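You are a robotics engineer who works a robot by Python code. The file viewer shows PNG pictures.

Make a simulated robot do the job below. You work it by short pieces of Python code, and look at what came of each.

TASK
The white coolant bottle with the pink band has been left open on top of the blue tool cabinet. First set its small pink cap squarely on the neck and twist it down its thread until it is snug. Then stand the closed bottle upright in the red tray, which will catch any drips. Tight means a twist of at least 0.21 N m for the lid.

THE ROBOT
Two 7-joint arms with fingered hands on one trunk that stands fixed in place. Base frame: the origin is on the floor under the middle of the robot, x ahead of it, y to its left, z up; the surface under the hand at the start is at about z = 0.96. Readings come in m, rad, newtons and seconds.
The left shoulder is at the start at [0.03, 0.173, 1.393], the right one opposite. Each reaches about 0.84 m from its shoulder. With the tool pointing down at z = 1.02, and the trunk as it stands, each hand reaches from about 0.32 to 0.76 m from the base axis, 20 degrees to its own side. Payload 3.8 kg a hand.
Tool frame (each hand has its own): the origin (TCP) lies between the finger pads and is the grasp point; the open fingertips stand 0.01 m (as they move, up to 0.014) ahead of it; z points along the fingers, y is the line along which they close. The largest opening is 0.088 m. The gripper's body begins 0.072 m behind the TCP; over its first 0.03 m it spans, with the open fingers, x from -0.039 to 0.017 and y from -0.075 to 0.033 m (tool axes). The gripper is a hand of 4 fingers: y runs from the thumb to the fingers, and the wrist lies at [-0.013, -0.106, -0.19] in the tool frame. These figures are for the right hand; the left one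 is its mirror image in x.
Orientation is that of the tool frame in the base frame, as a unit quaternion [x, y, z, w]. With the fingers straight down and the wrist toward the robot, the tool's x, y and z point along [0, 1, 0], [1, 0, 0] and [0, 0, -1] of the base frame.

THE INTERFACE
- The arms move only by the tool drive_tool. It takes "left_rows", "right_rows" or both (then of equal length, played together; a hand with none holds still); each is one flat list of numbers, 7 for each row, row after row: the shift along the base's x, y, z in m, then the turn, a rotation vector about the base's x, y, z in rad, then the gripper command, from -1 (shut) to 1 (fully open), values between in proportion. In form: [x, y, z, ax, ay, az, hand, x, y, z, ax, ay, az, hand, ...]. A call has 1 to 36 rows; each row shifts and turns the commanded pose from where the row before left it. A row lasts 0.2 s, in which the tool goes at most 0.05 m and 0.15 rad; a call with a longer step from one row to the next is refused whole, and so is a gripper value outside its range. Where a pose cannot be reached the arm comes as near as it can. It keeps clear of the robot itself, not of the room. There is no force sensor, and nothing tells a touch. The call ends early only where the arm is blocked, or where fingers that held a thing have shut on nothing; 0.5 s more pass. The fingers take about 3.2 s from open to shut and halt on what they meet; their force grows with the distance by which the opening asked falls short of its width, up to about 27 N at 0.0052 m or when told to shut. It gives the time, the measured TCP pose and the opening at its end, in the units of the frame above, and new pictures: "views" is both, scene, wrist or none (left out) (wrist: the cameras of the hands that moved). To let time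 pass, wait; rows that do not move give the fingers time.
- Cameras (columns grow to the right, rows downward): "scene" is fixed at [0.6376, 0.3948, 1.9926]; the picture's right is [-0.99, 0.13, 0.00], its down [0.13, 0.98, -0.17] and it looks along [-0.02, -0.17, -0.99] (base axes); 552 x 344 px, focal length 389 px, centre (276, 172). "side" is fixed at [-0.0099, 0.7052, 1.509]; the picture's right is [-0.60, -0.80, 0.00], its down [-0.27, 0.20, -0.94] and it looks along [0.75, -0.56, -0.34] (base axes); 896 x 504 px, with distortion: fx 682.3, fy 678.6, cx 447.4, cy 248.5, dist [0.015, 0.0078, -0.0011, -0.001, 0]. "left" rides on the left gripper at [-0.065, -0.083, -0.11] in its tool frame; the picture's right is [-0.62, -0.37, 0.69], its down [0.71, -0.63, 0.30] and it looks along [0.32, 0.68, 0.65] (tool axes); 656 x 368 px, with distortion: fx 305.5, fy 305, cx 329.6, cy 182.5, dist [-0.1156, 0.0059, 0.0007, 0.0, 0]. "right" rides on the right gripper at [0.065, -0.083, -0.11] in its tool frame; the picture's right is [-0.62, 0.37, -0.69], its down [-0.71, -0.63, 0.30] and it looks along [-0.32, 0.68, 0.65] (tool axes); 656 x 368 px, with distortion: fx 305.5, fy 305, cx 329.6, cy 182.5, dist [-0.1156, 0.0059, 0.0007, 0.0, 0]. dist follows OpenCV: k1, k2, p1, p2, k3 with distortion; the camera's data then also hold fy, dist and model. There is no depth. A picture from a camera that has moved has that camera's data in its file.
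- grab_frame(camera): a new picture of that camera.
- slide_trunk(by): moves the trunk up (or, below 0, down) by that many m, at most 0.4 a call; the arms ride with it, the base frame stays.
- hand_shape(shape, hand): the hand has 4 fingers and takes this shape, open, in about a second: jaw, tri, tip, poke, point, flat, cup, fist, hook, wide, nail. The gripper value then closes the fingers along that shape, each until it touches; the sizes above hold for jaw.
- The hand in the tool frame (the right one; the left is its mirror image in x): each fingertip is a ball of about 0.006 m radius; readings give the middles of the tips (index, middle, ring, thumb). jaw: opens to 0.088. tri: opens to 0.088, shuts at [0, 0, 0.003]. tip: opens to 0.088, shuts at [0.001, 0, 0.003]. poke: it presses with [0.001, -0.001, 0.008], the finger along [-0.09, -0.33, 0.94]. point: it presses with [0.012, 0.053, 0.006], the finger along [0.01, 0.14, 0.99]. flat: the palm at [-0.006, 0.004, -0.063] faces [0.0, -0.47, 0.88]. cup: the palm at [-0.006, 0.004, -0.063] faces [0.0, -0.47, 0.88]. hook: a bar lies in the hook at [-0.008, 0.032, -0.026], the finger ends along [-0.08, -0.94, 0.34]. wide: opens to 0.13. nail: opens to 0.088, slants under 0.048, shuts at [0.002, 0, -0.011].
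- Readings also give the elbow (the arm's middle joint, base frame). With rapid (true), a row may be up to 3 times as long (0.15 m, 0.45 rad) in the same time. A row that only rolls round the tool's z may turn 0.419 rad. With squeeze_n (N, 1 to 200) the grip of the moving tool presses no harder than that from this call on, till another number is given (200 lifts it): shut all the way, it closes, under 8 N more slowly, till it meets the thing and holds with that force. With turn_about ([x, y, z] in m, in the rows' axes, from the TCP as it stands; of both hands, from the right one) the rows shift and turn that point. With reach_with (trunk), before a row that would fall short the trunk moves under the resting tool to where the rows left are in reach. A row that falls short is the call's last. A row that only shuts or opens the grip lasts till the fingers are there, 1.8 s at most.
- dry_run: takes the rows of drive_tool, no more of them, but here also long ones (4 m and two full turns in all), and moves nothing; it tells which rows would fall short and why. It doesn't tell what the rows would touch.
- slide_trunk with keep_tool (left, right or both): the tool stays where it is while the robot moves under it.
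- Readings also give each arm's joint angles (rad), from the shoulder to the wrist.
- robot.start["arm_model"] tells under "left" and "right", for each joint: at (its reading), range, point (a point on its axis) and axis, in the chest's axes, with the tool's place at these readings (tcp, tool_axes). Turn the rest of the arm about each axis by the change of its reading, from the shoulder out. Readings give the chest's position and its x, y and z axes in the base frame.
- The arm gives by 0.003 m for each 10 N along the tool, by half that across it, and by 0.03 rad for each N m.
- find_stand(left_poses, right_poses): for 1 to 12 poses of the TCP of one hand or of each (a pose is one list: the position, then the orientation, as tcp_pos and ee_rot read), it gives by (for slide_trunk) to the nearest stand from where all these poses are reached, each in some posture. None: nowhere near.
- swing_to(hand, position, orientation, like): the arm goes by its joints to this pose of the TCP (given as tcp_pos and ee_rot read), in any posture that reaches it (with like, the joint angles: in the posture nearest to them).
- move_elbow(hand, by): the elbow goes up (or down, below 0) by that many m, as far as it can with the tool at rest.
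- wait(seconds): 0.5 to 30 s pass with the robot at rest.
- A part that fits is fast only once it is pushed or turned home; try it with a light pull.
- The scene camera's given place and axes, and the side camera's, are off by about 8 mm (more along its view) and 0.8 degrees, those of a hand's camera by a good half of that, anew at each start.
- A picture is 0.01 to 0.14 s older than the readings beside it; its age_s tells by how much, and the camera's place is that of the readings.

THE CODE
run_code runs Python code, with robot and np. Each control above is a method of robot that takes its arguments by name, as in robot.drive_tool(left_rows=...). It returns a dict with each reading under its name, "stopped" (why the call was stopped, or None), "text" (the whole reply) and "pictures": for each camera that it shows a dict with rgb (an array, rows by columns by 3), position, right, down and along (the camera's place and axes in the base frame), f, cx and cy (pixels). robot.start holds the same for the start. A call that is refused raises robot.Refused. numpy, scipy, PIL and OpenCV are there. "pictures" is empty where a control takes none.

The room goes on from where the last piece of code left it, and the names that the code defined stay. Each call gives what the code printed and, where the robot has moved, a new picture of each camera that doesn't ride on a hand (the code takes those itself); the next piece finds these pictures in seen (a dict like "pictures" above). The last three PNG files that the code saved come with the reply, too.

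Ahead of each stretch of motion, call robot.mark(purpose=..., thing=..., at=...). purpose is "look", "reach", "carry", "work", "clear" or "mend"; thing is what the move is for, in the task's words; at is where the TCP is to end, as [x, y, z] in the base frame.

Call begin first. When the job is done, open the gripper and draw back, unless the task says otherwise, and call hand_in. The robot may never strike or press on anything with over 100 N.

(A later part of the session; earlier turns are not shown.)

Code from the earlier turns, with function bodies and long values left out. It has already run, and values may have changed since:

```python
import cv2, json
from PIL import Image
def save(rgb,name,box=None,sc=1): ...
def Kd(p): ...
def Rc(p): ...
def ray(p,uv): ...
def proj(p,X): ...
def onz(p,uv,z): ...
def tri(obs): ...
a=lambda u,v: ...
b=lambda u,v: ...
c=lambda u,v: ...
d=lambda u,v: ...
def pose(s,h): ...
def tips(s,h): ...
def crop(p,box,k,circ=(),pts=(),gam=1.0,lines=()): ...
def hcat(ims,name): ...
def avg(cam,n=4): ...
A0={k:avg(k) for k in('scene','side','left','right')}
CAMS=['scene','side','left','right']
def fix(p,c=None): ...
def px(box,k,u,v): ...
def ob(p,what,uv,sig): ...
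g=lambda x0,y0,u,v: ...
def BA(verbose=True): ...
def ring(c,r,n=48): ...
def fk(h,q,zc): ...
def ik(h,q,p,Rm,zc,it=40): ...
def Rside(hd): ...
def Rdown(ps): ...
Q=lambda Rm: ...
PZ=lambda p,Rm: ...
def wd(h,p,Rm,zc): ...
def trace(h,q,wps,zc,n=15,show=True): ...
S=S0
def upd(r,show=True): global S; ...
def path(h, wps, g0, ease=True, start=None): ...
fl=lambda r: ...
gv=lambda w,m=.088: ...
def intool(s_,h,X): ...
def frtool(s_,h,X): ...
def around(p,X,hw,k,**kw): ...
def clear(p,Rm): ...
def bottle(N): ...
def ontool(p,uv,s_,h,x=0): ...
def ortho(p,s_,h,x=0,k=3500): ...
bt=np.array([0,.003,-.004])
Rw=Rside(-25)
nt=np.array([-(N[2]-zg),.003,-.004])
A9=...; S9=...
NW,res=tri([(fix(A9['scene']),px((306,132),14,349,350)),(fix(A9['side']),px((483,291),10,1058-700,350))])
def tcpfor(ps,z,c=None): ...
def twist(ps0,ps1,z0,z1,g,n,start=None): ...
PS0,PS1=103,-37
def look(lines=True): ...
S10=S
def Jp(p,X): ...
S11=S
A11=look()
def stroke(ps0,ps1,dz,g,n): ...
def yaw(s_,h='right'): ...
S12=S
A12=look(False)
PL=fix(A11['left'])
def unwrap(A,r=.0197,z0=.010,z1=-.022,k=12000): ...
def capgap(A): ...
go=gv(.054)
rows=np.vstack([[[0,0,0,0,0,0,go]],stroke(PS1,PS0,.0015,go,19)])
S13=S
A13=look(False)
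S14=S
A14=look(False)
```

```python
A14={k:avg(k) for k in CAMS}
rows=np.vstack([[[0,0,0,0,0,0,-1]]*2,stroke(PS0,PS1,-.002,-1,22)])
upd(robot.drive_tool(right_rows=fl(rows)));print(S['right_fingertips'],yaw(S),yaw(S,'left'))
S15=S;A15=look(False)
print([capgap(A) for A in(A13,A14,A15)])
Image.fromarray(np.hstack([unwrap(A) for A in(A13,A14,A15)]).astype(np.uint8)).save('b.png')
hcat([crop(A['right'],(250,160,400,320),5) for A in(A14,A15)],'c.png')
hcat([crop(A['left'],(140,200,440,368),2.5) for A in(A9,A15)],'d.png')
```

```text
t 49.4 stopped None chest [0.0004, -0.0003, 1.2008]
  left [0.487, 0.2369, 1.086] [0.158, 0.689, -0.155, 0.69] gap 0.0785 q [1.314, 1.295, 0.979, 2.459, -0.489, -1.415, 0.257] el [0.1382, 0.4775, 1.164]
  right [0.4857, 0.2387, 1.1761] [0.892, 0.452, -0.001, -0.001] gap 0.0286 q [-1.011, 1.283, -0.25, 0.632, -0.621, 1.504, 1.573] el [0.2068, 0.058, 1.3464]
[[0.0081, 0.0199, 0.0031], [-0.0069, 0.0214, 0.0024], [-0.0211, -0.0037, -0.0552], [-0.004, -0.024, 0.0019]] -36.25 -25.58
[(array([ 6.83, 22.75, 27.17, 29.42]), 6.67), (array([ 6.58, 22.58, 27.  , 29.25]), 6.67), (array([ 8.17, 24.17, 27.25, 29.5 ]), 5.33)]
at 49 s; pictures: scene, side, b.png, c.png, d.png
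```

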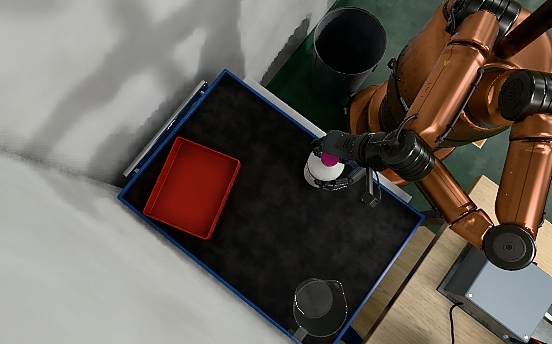

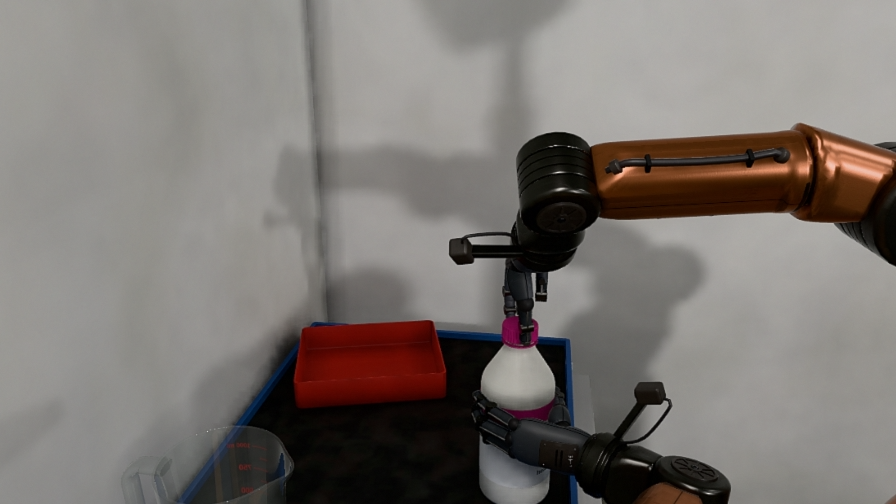

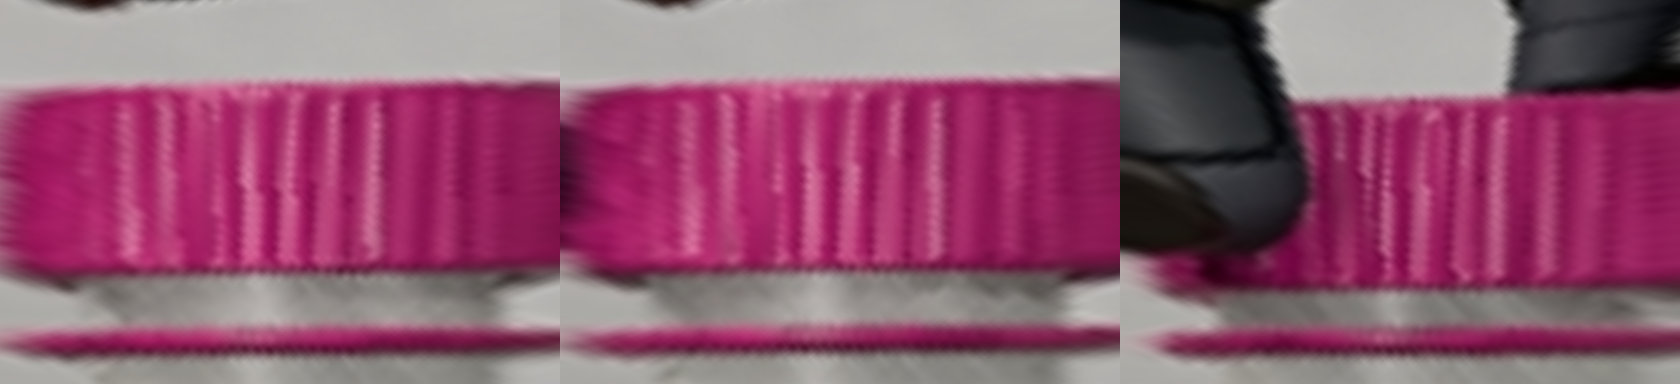

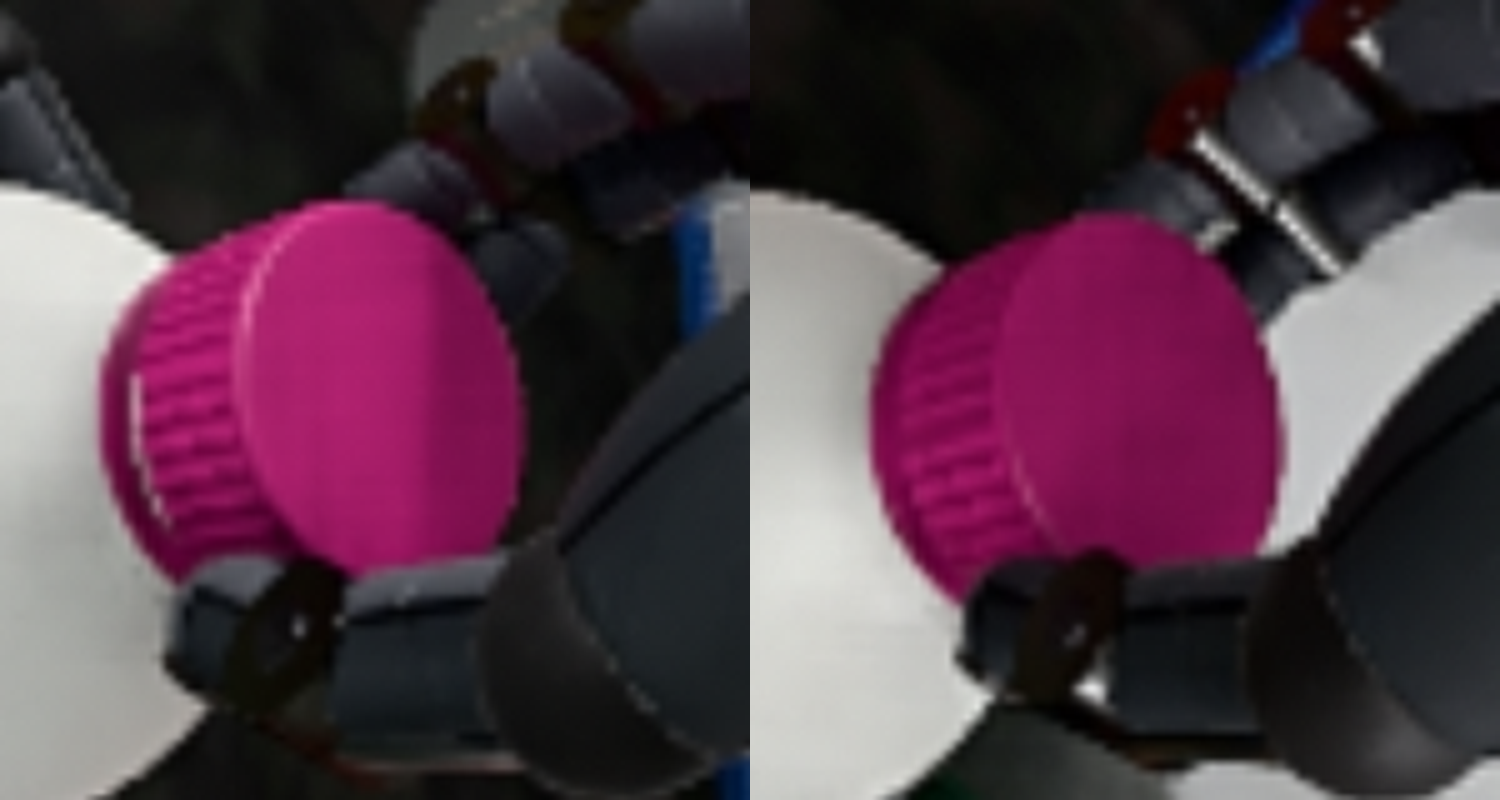

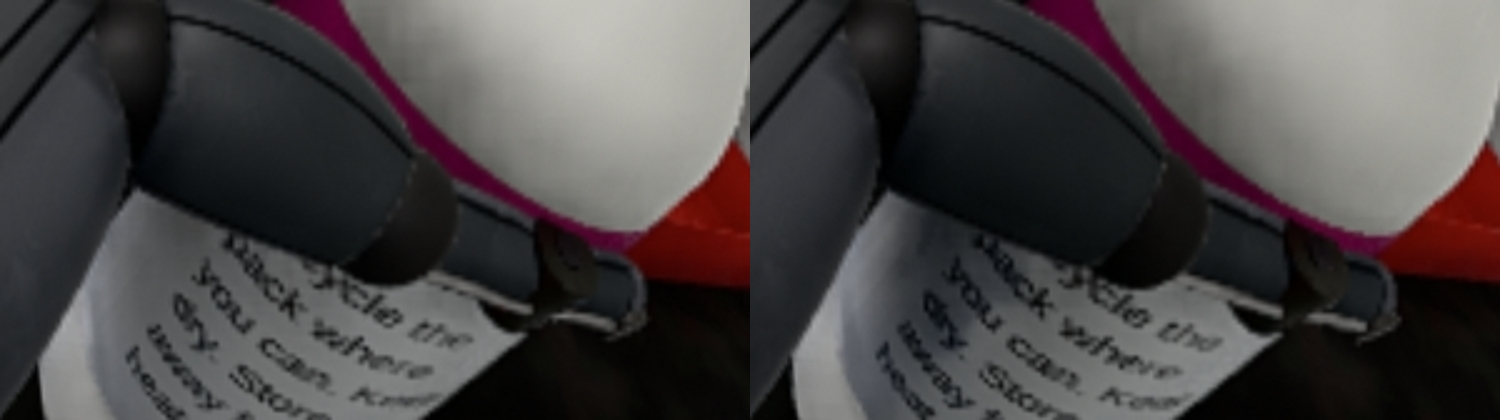

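```python
def relrot(Aa,Ab,cam,mask,far):
    pa=fix(Aa[cam])
    def pr(A):
        g_=cv2.cvtColor(A[cam]['rgb'].astype(np.float32),cv2.COLOR_RGB2GRAY);g_=np.log(g_+15);g_=g_-cv2.GaussianBlur(g_,(0,0),6);return (128+g_*150).clip(0,255).astype(np.uint8)
    ga,gb=pr(Aa),pr(Ab)
    p0=cv2.goodFeaturesToTrack(ga,150,.01,6,mask=mask);p1,st,er=cv2.calcOpticalFlowPyrLK(ga,gb,p0,None,winSize=(17,17),maxLevel=2)
    out=[]
    for u,v in zip(p0[:,0],p1[:,0]):
        va,vb=ray(pa,u)[1],ray(pa,v)[1]
        out.append([*u,np.degrees(np.arctan2(va[1],va[0])-np.arctan2(vb[1],vb[0])),np.degrees(np.arcsin(va[2])-np.arcsin(vb[2]))])
    return np.array(out)
for s_ in(S9,S10,S11,S12,S13,S14,S15): print(yaw(s_,'left'),yaw(s_),s_['left_joint angles'][5],s_['left_fingertips'][3],s_['right_fingertips'][3])
m=np.zeros((368,656),np.uint8);m[255:368,425:520]=255
print(relrot(A12,A15,'left',m,1)[:12])
hcat([crop(A['left'],(230,150,656,368),2,gam=.7) for A in(A12,A15)],'a.png')
hcat([crop(A['right'],(0,0,656,368),1.3,gam=.7) for A in(A12,A15)],'b.png')
def shift(Aa,Ab,cam,box):
    f=lambda A:cv2.cvtColor(A[cam]['rgb'].astype(np.float32),cv2.COLOR_RGB2GRAY)[box[1]:box[3],box[0]:box[2]].copy()
    M=np.eye(2,3,dtype=np.float32);cc,M=cv2.findTransformECC(f(Aa),f(Ab),M,cv2.MOTION_TRANSLATION,(3,100,1e-6),None,1);return np.round(M[:,2],2),round(cc,2)
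print('left wrist',shift(A12,A15,'side',(660,450,735,490)),'left cam',shift(A12,A15,'side',(628,376,672,408)),'hand back',shift(A12,A15,'side',(530,435,585,470)),'fingers',shift(A12,A15,'side',(470,390,515,445)))
```

```text
-25.08 87.82 -1.428 [0.0012, -0.0439, 0.0026] [-0.0003, -0.0253, 0.0029]
-24.99 103.21 -1.431 [-0.0004, -0.044, 0.0033] [-0.0003, -0.0253, 0.0029]
-25.08 103.21 -1.431 [-0.0004, -0.044, 0.0033] [0.001, -0.025, 0.003]
-25.07 -36.66 -1.428 [-0.0004, -0.044, 0.0033] [0.001, -0.025, 0.003]
-24.91 103.44 -1.429 [0.0006, -0.0439, 0.0029] [-0.0005, -0.0342, 0.0027]
-24.91 103.33 -1.429 [-0.0001, -0.0443, 0.0024] [0.0014, -0.0272, 0.0038]
-25.58 -36.25 -1.415 [0.0012, -0.0447, 0.0028] [-0.004, -0.024, 0.0019]
[[452.     309.      -0.3794   0.0287]
 [433.     257.       0.3269   0.0564]
 [442.     315.      -0.3984   0.0097]
 [461.     298.      -0.3777   0.0122]
 [451.     295.      -0.3847   0.007 ]
 [449.     278.      -0.3888   0.0116]
 [461.     339.      -0.2836   0.0466]
 [458.     291.      -0.4113   0.0103]
 [474.     363.      -0.0109   0.0745]
 [468.     337.      -0.2798   0.0374]
 [429.     290.       0.8537  -1.0648]
 [456.     332.      -0.3686   0.0344]]
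left wrist (array([-0.91,  0.7 ], dtype=float32), 1.0) left cam (array([-0.65,  0.65], dtype=float32), 1.0) hand back (array([-0.73,  0.27], dtype=float32), 0.96) fingers (array([ 0.17, -0.55], dtype=float32), 0.99)
at 49 s; pictures: a.png, b.png
```

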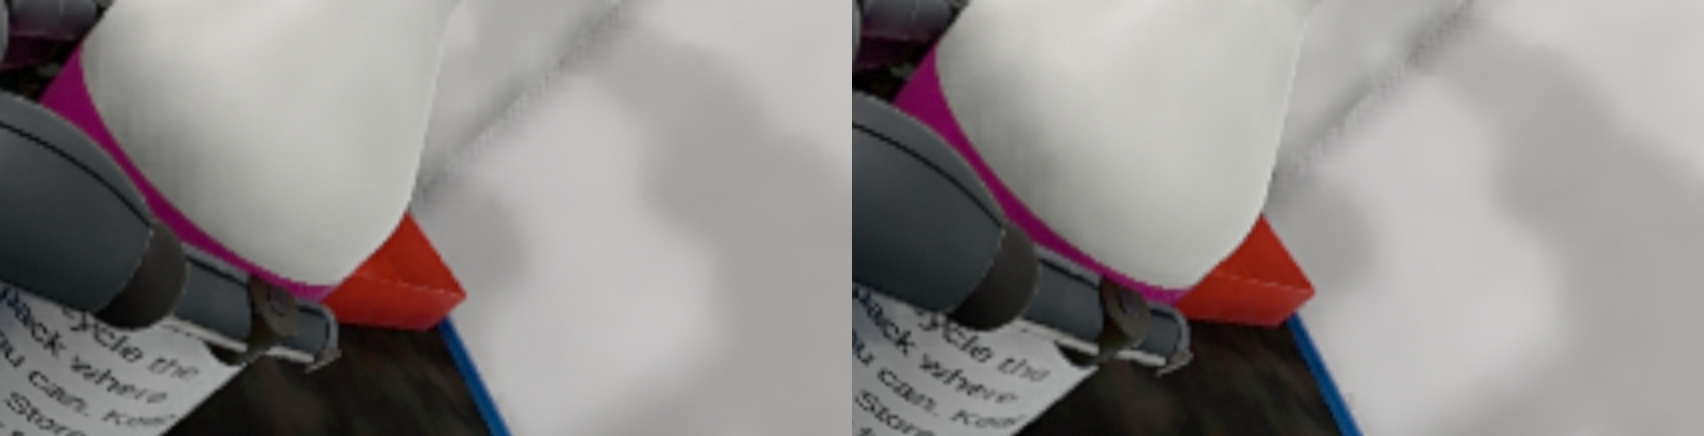

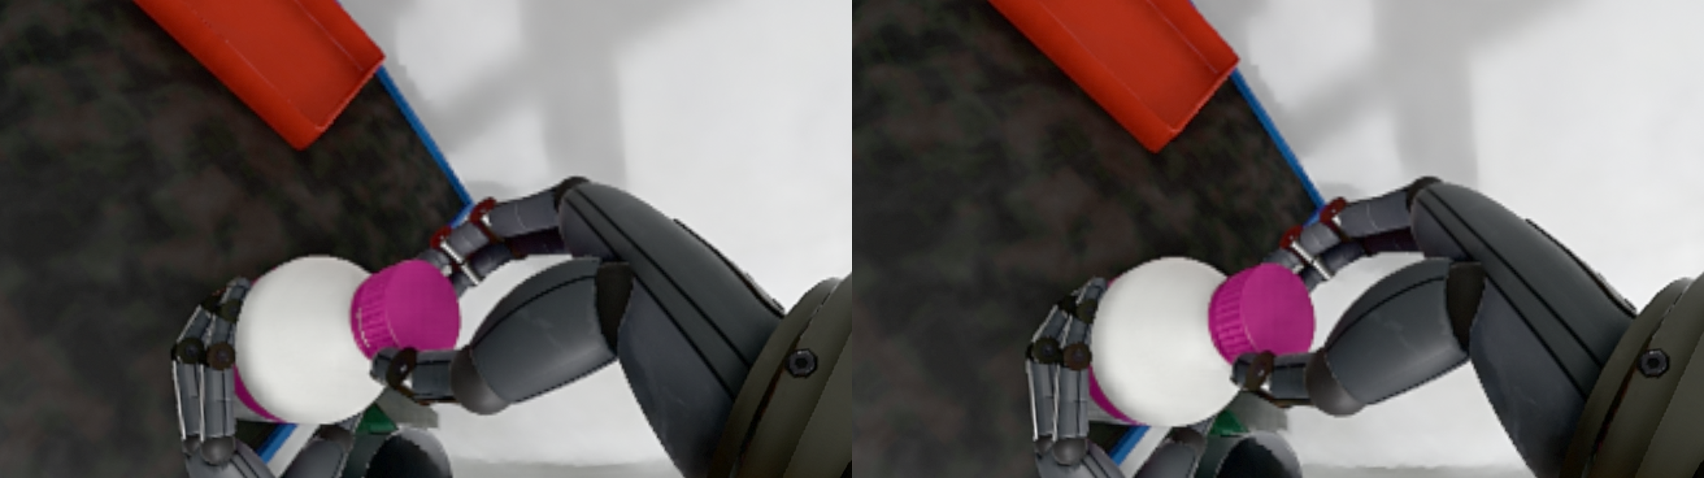

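```python
rows=np.vstack([[[0,0,0,0,0,0,-1]]*2,stroke(PS1,PS1-6,0,-1,4)])
dr=robot.dry_run(right_rows=fl(rows));print(dr['text'])
if 'every row is in reach' in dr['text']:
    robot.mark(purpose='work',thing='pink cap',at=fl(tcpfor(PS1-6,1.176)))
    upd(robot.drive_tool(right_rows=fl(rows),squeeze_n=21));print(S['right_fingertips'],yaw(S),yaw(S,'left'))
    S16=S;A16=look(False)
    print([capgap(A) for A in(A15,A16)])
    print(relrot(A12,A16,'left',m,1)[:8])
    print('left wrist',shift(A12,A16,'side',(660,450,735,490)))
    Image.fromarray(np.vstack([unwrap(A) for A in(A15,A16)]).astype(np.uint8)).save('b.png')
    hcat([crop(A['right'],(250,160,400,320),5) for A in(A15,A16)],'c.png')
    hcat([crop(A['left'],(140,200,440,368),2.5) for A in(A15,A16)],'d.png')
```

```text
every row is in reach
right fingertips at the last pose, as now bent (base frame): [[0.505, 0.23, 1.174], [0.495, 0.218, 1.174], [0.468, 0.225, 1.232], [0.465, 0.252, 1.175]]
t 51.1 stopped None chest [0.0004, 0.0011, 1.2038]
  left [0.4872, 0.2372, 1.0863] [0.159, 0.688, -0.155, 0.691] gap 0.0781 q [1.318, 1.297, 0.976, 2.454, -0.496, -1.408, 0.262] el [0.1368, 0.4781, 1.1639]
  right [0.4846, 0.239, 1.1778] [0.914, 0.405, -0.002, 0.001] gap 0.0264 q [-0.97, 1.435, -0.225, 0.323, -0.639, 1.696, 1.567] el [0.2163, 0.0674, 1.3026]
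[[0.0082, 0.0193, 0.0032], [-0.0073, 0.0199, 0.0031], [-0.0211, -0.0037, -0.0552], [-0.0023, -0.0238, 0.0025]] -42.2 -25.66
[(array([ 8.17, 24.17, 27.25, 29.5 ]), 5.33), (array([ 8.33, 24.25, 27.25, 29.5 ]), 5.25)]
[[452.     309.      -0.5139   0.0655]
 [433.     257.       0.2466   0.2006]
 [442.     315.      -0.5416   0.0627]
 [461.     298.      -0.5051   0.0919]
 [451.     295.      -0.4589   0.0689]
 [449.     278.      -0.8586   0.0361]
 [461.     339.      -0.41     0.0881]
 [458.     291.      -0.5427   0.0802]]
left wrist (array([-1.84,  1.21], dtype=float32), 1.0)
at 51 s; pictures: scene, side, b.png, c.png, d.png
```

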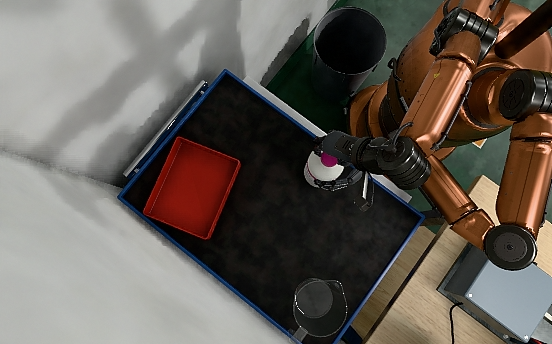

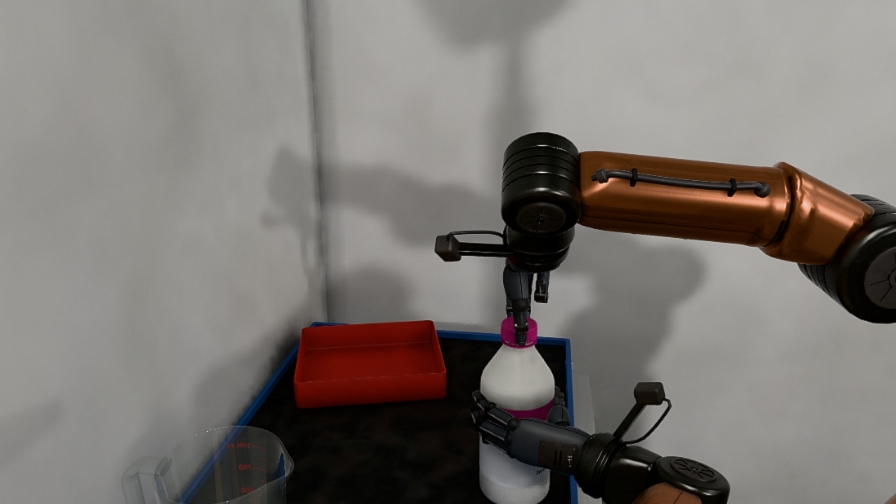

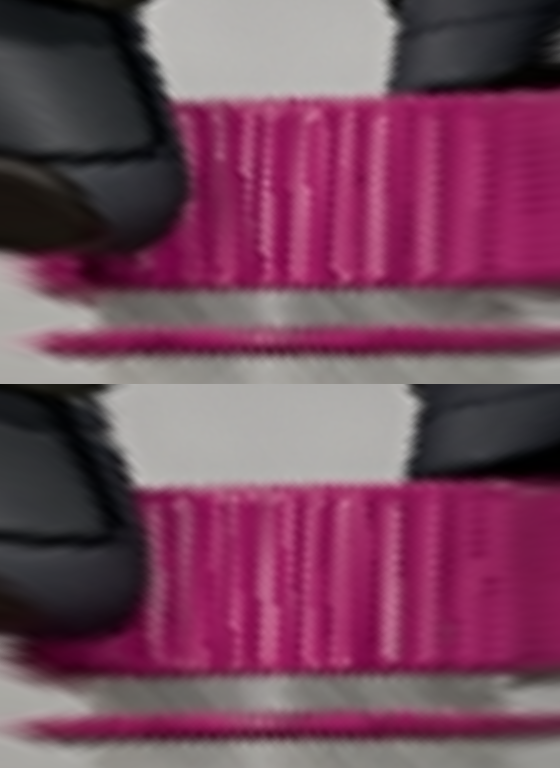

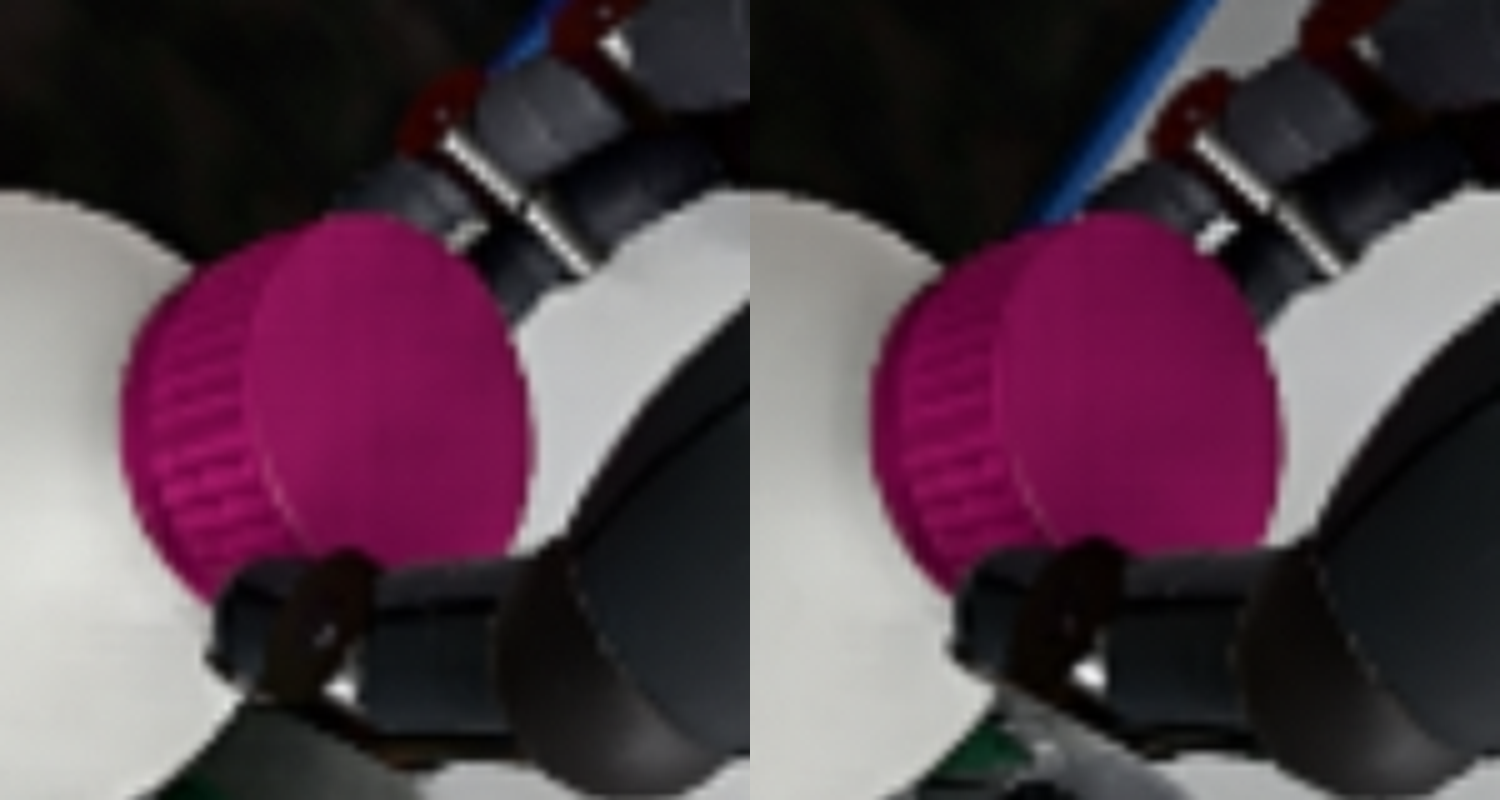

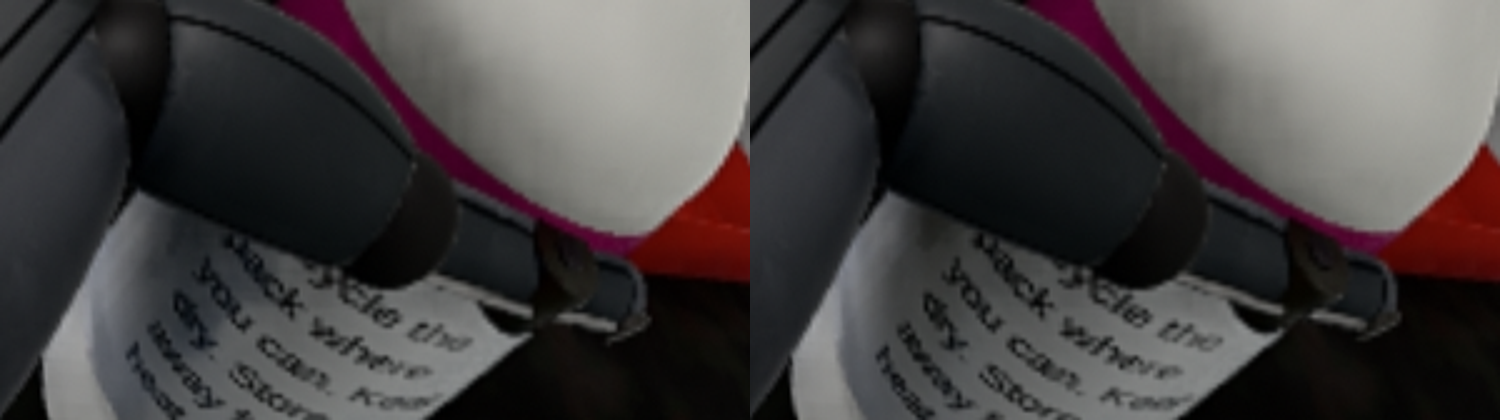

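```python
away=np.array([.43,.02,1.29])
robot.mark(purpose='clear',thing='pink cap',at=fl(away))
upd(robot.drive_tool(right_rows=[0,0,0,0,0,0,gv(.058)]));print(S['right_fingertips'],yaw(S),yaw(S,'left'))
S17=S;A17=look(False)
print([capgap(A) for A in(A16,A17)])
print('left',np.median(relrot(A16,A17,'left',m,1)[:8],0))
m2=np.zeros((368,656),np.uint8);m2[5:130,20:290]=255
rr=relrot(A16,A17,'right',m2,1);print('right',rr[:8],np.median(rr,0))
print('left wrist',shift(A16,A17,'side',(660,450,735,490)),'right wrist',shift(A16,A17,'side',(495,125,580,235)),'right cam',shift(A16,A17,'side',(428,228,470,268)))
Image.fromarray(np.vstack([unwrap(A) for A in(A16,A17)]).astype(np.uint8)).save('b.png')
```

```text
t 52.3 stopped None chest [0.0006, 0.001, 1.2037]
  left [0.4875, 0.2372, 1.0862] [0.155, 0.69, -0.151, 0.691] gap 0.078 q [1.309, 1.302, 0.976, 2.454, -0.489, -1.428, 0.251] el [0.1402, 0.4773, 1.163]
  right [0.4842, 0.2389, 1.1753] [0.917, 0.399, -0.003, 0.0] gap 0.0598 q [-0.97, 1.436, -0.227, 0.318, -0.635, 1.707, 1.576] el [0.2207, 0.0729, 1.3017]
[[0.0068, 0.0349, 0.0037], [-0.0072, 0.0347, 0.003], [-0.0209, -0.0056, -0.0481], [-0.0003, -0.0358, 0.0026]] -42.97 -24.99
[(array([ 8.33, 24.25, 27.25, 29.5 ]), 5.25), (array([ 8.33, 24.25, 27.17, 29.42]), 5.17)]
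left [453.5    309.5      0.3984  -0.0599]
right [[274.      44.      -0.8583  -0.0416]
 [276.      35.      -0.8867  -0.0368]
 [256.      65.      -0.8857  -0.262 ]
 [278.      27.      -0.8795  -0.0146]
 [251.      71.      -0.8847  -0.2711]
 [262.      57.      -0.8149   0.2134]
 [229.      90.      -0.8141  -0.0087]
 [263.      40.      -0.8464  -0.0046]] [179.      73.5     -0.877   -0.0132]
left wrist (array([ 1.09, -1.48], dtype=float32), 0.98) right wrist (array([-0.18,  0.43], dtype=float32), 0.99) right cam (array([0.03, 0.05], dtype=float32), 1.0)
at 52 s; pictures: scene, side, a.png, c.png, b.png
```

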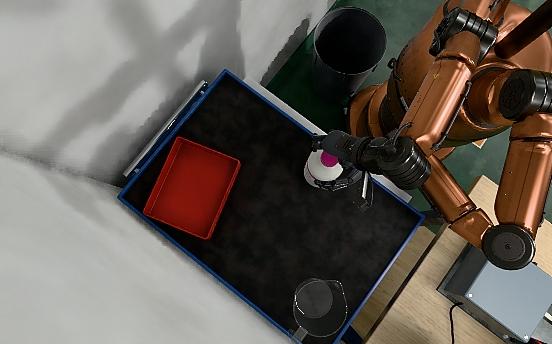

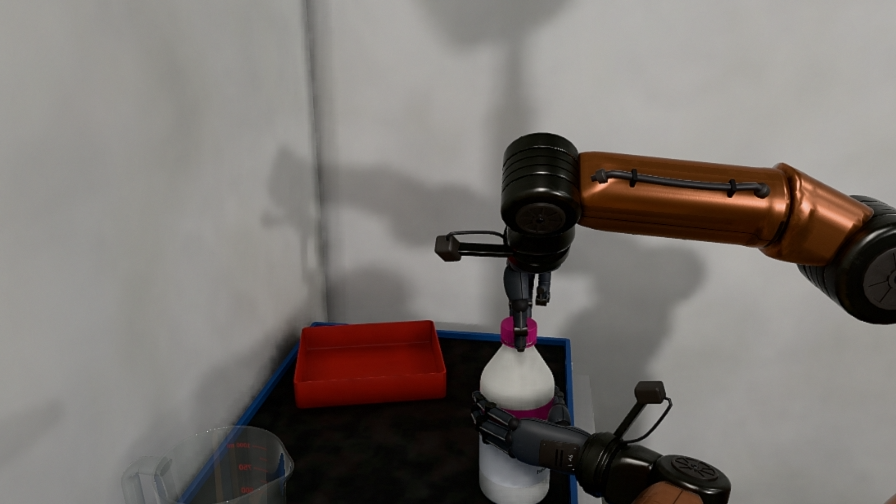

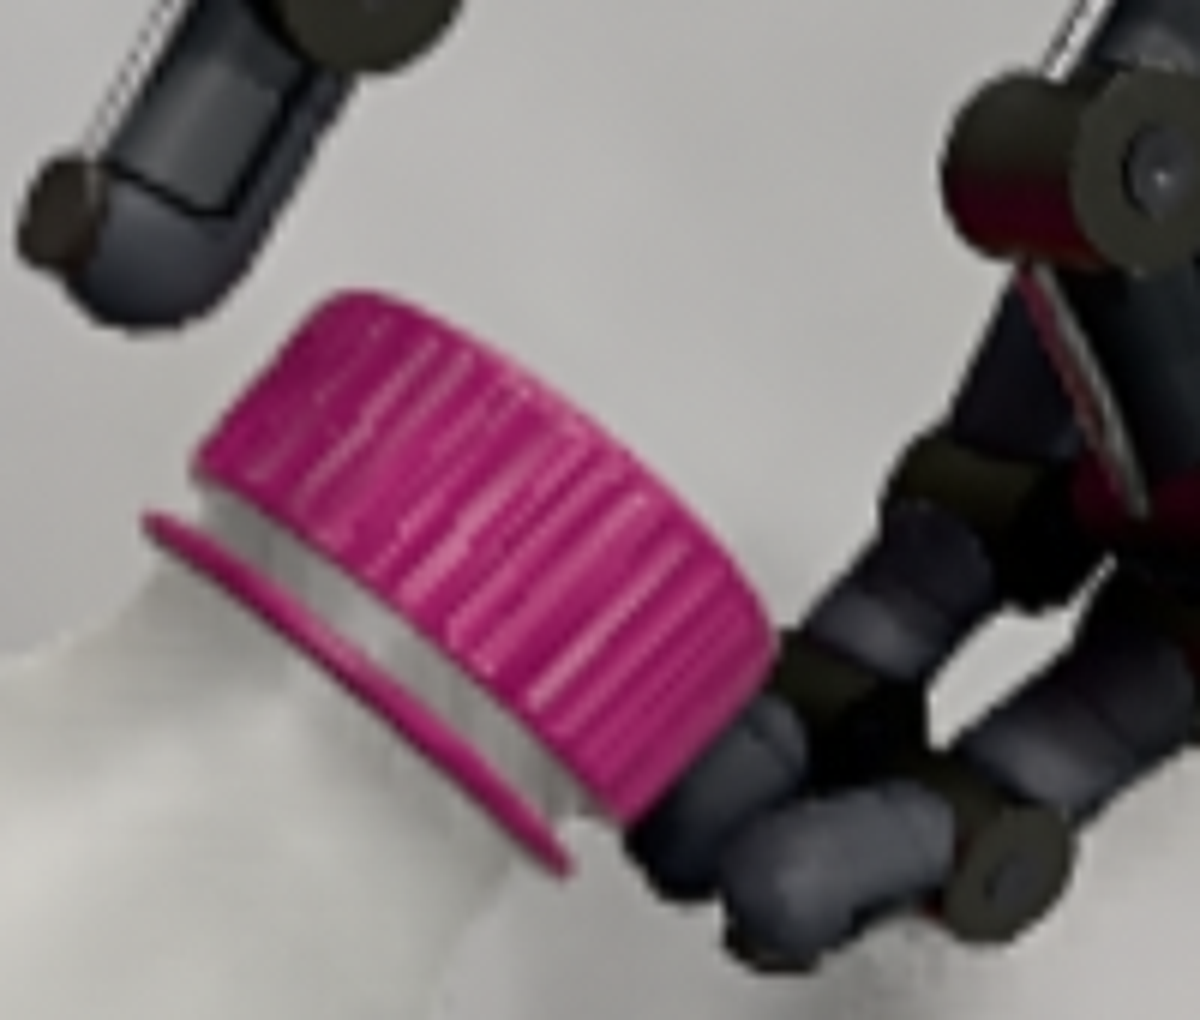

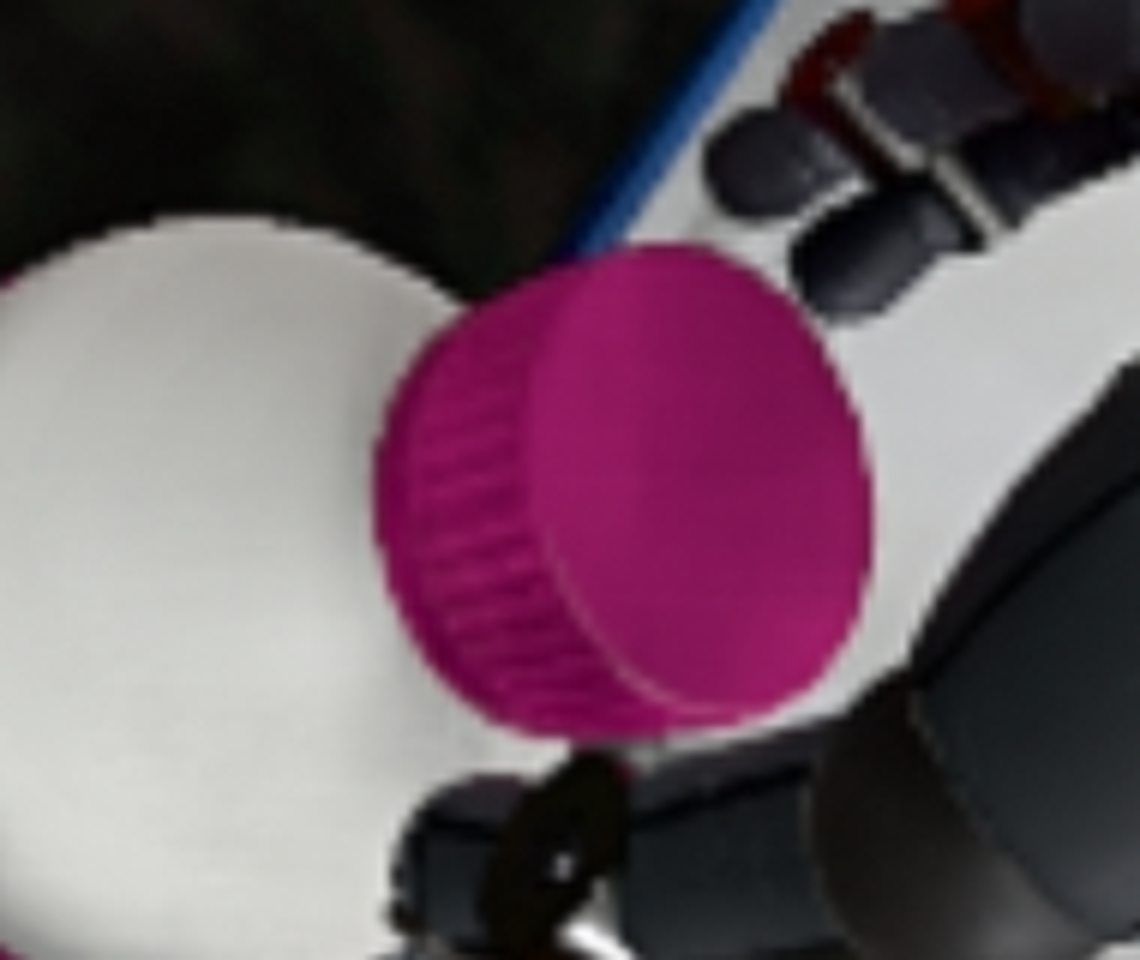

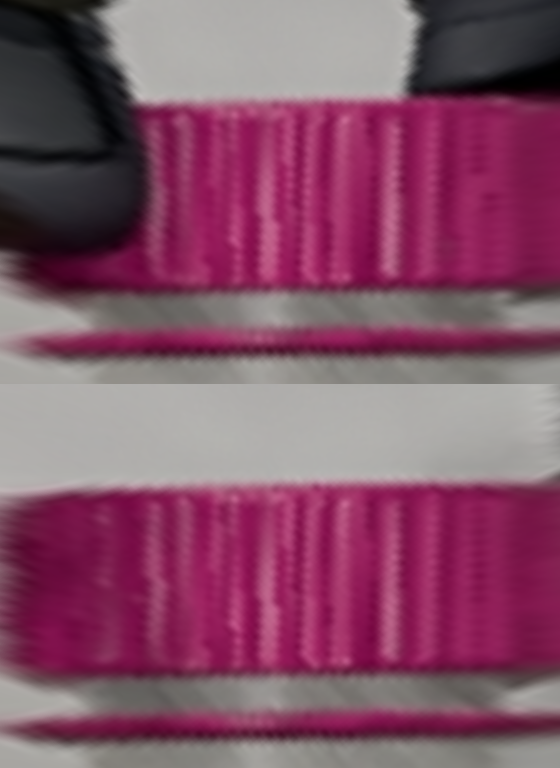

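```python
F={k:fix(A0[k]) for k in CAMS}
tr=np.array([onz(F['scene'],a(*uv),1.009) for uv in[(566,443),(308,345),(171,657),(438,761)]]);TC=tr.mean(0);print(tr,TC)
print('floor corners',tri([(F['scene'],a(326,368)),(F['side'],b(993,183)),(F['right'],d(313,737))]),tri([(F['scene'],a(196,657)),(F['side'],b(622,208)),(F['right'],d(268,599))]))
GT=np.array([TC[0]-.004,TC[1]-.002,1.088])-Rw@bt
away=np.array([.43,-.04,1.30])
p,_=pose(S,'right')
rr=path('right',[(4,p+[-.002,-.008,.04],Rdown(-27),gv(.07)),(8,[.465,.14,1.275],Rdown(-10),1),(14,away,Rdown(5),1)],gv(.058))
p,_=pose(S,'left')
rl=path('left',[(4,p+[.02,0,.045],Rw,-1),(9,p+[.13,0,.08],Rw,-1),(17,GT+[-.012,0,.076],Rw,-1),(22,GT+[0,0,.025],Rw,-1)],-1)
n0=8;n=n0+len(rl)
RL=np.vstack([[[0,0,0,0,0,0,-1]]*n0,rl]);RR=np.vstack([rr,[[0,0,0,0,0,0,1]]*(n-len(rr))])
print(p+np.cumsum(rl[:,:3],0))
print(robot.dry_run(left_rows=fl(RL),right_rows=fl(RR))['text'])
```

```text
[[0.6858 0.1896 1.009 ]
 [0.8452 0.1041 1.009 ]
 [0.9475 0.2953 1.009 ]
 [0.7874 0.3807 1.009 ]] [0.8165 0.2424 1.009 ]
floor corners (array([0.8372, 0.1175, 0.9774]), [array([1.8, 1.8]), array([-2.9, -2. ]), array([3. , 3.9])]) (array([0.9428, 0.2916, 0.9656]), [array([ 0.8, -0.6]), array([-0.9,  1.1]), array([ 1.3, -0.9])])
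[[0.4878 0.2372 1.0919]
 [0.4892 0.2372 1.0994]
 [0.4923 0.2372 1.1083]
 [0.4975 0.2372 1.1181]
 [0.5046 0.2372 1.1279]
 [0.5157 0.2372 1.1377]
 [0.5382 0.2372 1.1486]
 [0.569  0.2372 1.1588]
 [0.6025 0.2372 1.1653]
 [0.6338 0.2372 1.1662]
 [0.6703 0.237  1.1661]
 [0.7091 0.2368 1.1658]
 [0.7457 0.2365 1.1655]
 [0.7757 0.2362 1.165 ]
 [0.7958 0.236  1.1645]
 [0.804  0.236  1.1636]
 [0.808  0.236  1.158 ]
 [0.811  0.236  1.1486]
 [0.813  0.236  1.1378]
 [0.8142 0.236  1.1276]
 [0.8147 0.236  1.1192]
 [0.8148 0.236  1.113 ]]
every row is in reach
left fingertips at the last pose, as now bent (base frame): [[0.836, 0.277, 1.115], [0.838, 0.273, 1.101], [0.835, 0.275, 1.088], [0.798, 0.193, 1.112]]
right fingertips at the last pose, as now bent (base frame): [[0.465, -0.031, 1.297], [0.466, -0.045, 1.298], [0.426, -0.063, 1.349], [0.395, -0.044, 1.298]]
at 52 s; pictures: scene, side
```

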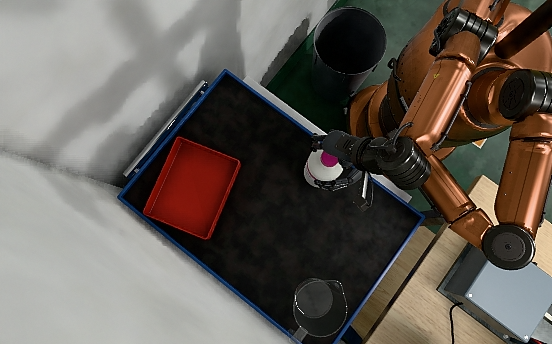

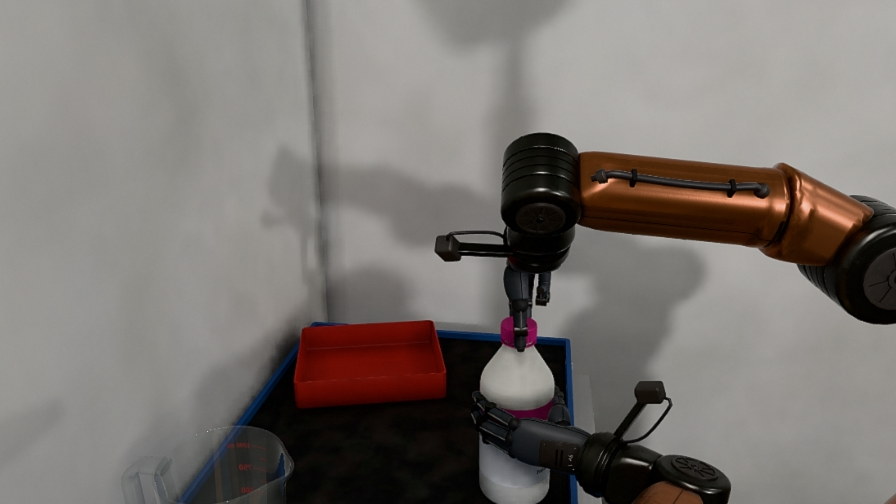

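```python
robot.mark(purpose='clear',thing='pink cap',at=fl(away))
upd(robot.drive_tool(right_rows=fl(rr)))
p,_=pose(S,'left');GT[2]=p[2]+.002
rl=path('left',[(4,p+[.02,0,.045],Rw,-1),(9,p+[.13,0,.08],Rw,-1),(17,GT+[-.012,0,.076],Rw,-1),(23,GT+[0,0,.015],Rw,-1),(26,GT,Rw,-1)],-1)
dr=robot.dry_run(left_rows=fl(rl));print(dr['text'])
if S['stopped'] is None and 'every row is in reach' in dr['text']:
    robot.mark(purpose='carry',thing='coolant bottle',at=fl(GT))
    upd(robot.drive_tool(left_rows=fl(rl),squeeze_n=27));print(S['left_fingertips'],GT,pose(S,'left')[1])
    S18=S;A18={k:avg(k) for k in CAMS}
    N18=frtool(S,'left',nt);print(N18)
    crop(fix(A18['side']),(270,230,520,430),6,lines=bottle(N18),gam=.8).save('a.png')
    crop(fix(A18['scene']),(120,110,280,260),6,lines=bottle(N18)[-1:],gam=.8).save('b.png')
    hcat([crop(A['left'],(130,0,560,368),2) for A in(A17,A18)],'c.png');print(capgap(A18))
```

```text
t 55.5 stopped None chest [0.0004, 0.0006, 1.2037]
  left [0.4873, 0.2369, 1.0862] [0.155, 0.69, -0.151, 0.691] gap 0.078 q [1.309, 1.304, 0.976, 2.456, -0.489, -1.428, 0.253] el [0.1379, 0.4747, 1.1648]
  right [0.4309, -0.0422, 1.3042] [0.676, 0.737, 0.004, 0.0] gap 0.0862 q [-0.768, 0.108, -0.187, 1.862, -0.723, 0.86, 0.782] el [0.0853, -0.2399, 1.517]
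every row is in reach
left fingertips at the last pose, as now bent (base frame): [[0.836, 0.278, 1.091], [0.838, 0.274, 1.078], [0.835, 0.276, 1.064], [0.798, 0.194, 1.086]]
t 61.0 stopped None chest [0.0001, 0.0002, 1.203]
  left [0.8132, 0.2378, 1.0909] [0.152, 0.689, -0.154, 0.692] gap 0.0778 q [0.571, 1.545, 1.108, 0.963, -0.333, -0.675, 0.372] el [0.318, 0.3111, 1.1437]
  right [0.4298, -0.0423, 1.3034] [0.676, 0.736, 0.003, -0.001] gap 0.0862 q [-0.792, 0.108, -0.209, 1.862, -0.719, 0.862, 0.782] el [0.0853, -0.2399, 1.517]
[[-0.005, 0.0464, 0.0022], [0.0085, 0.0434, 0.0048], [0.0232, 0.045, 0.0012], [0.0002, -0.0444, 0.0036]] [0.8148 0.236  1.0882] [[ 0.0035  0.4224  0.9064]
 [-0.0037  0.9064 -0.4224]
 [-1.     -0.0018  0.0048]]
[0.8105 0.2426 1.1842]
(array([ 8.  , 23.83, 26.75, 29.  ]), 5.17)
at 61 s; pictures: scene, side, a.png, b.png, c.png
```

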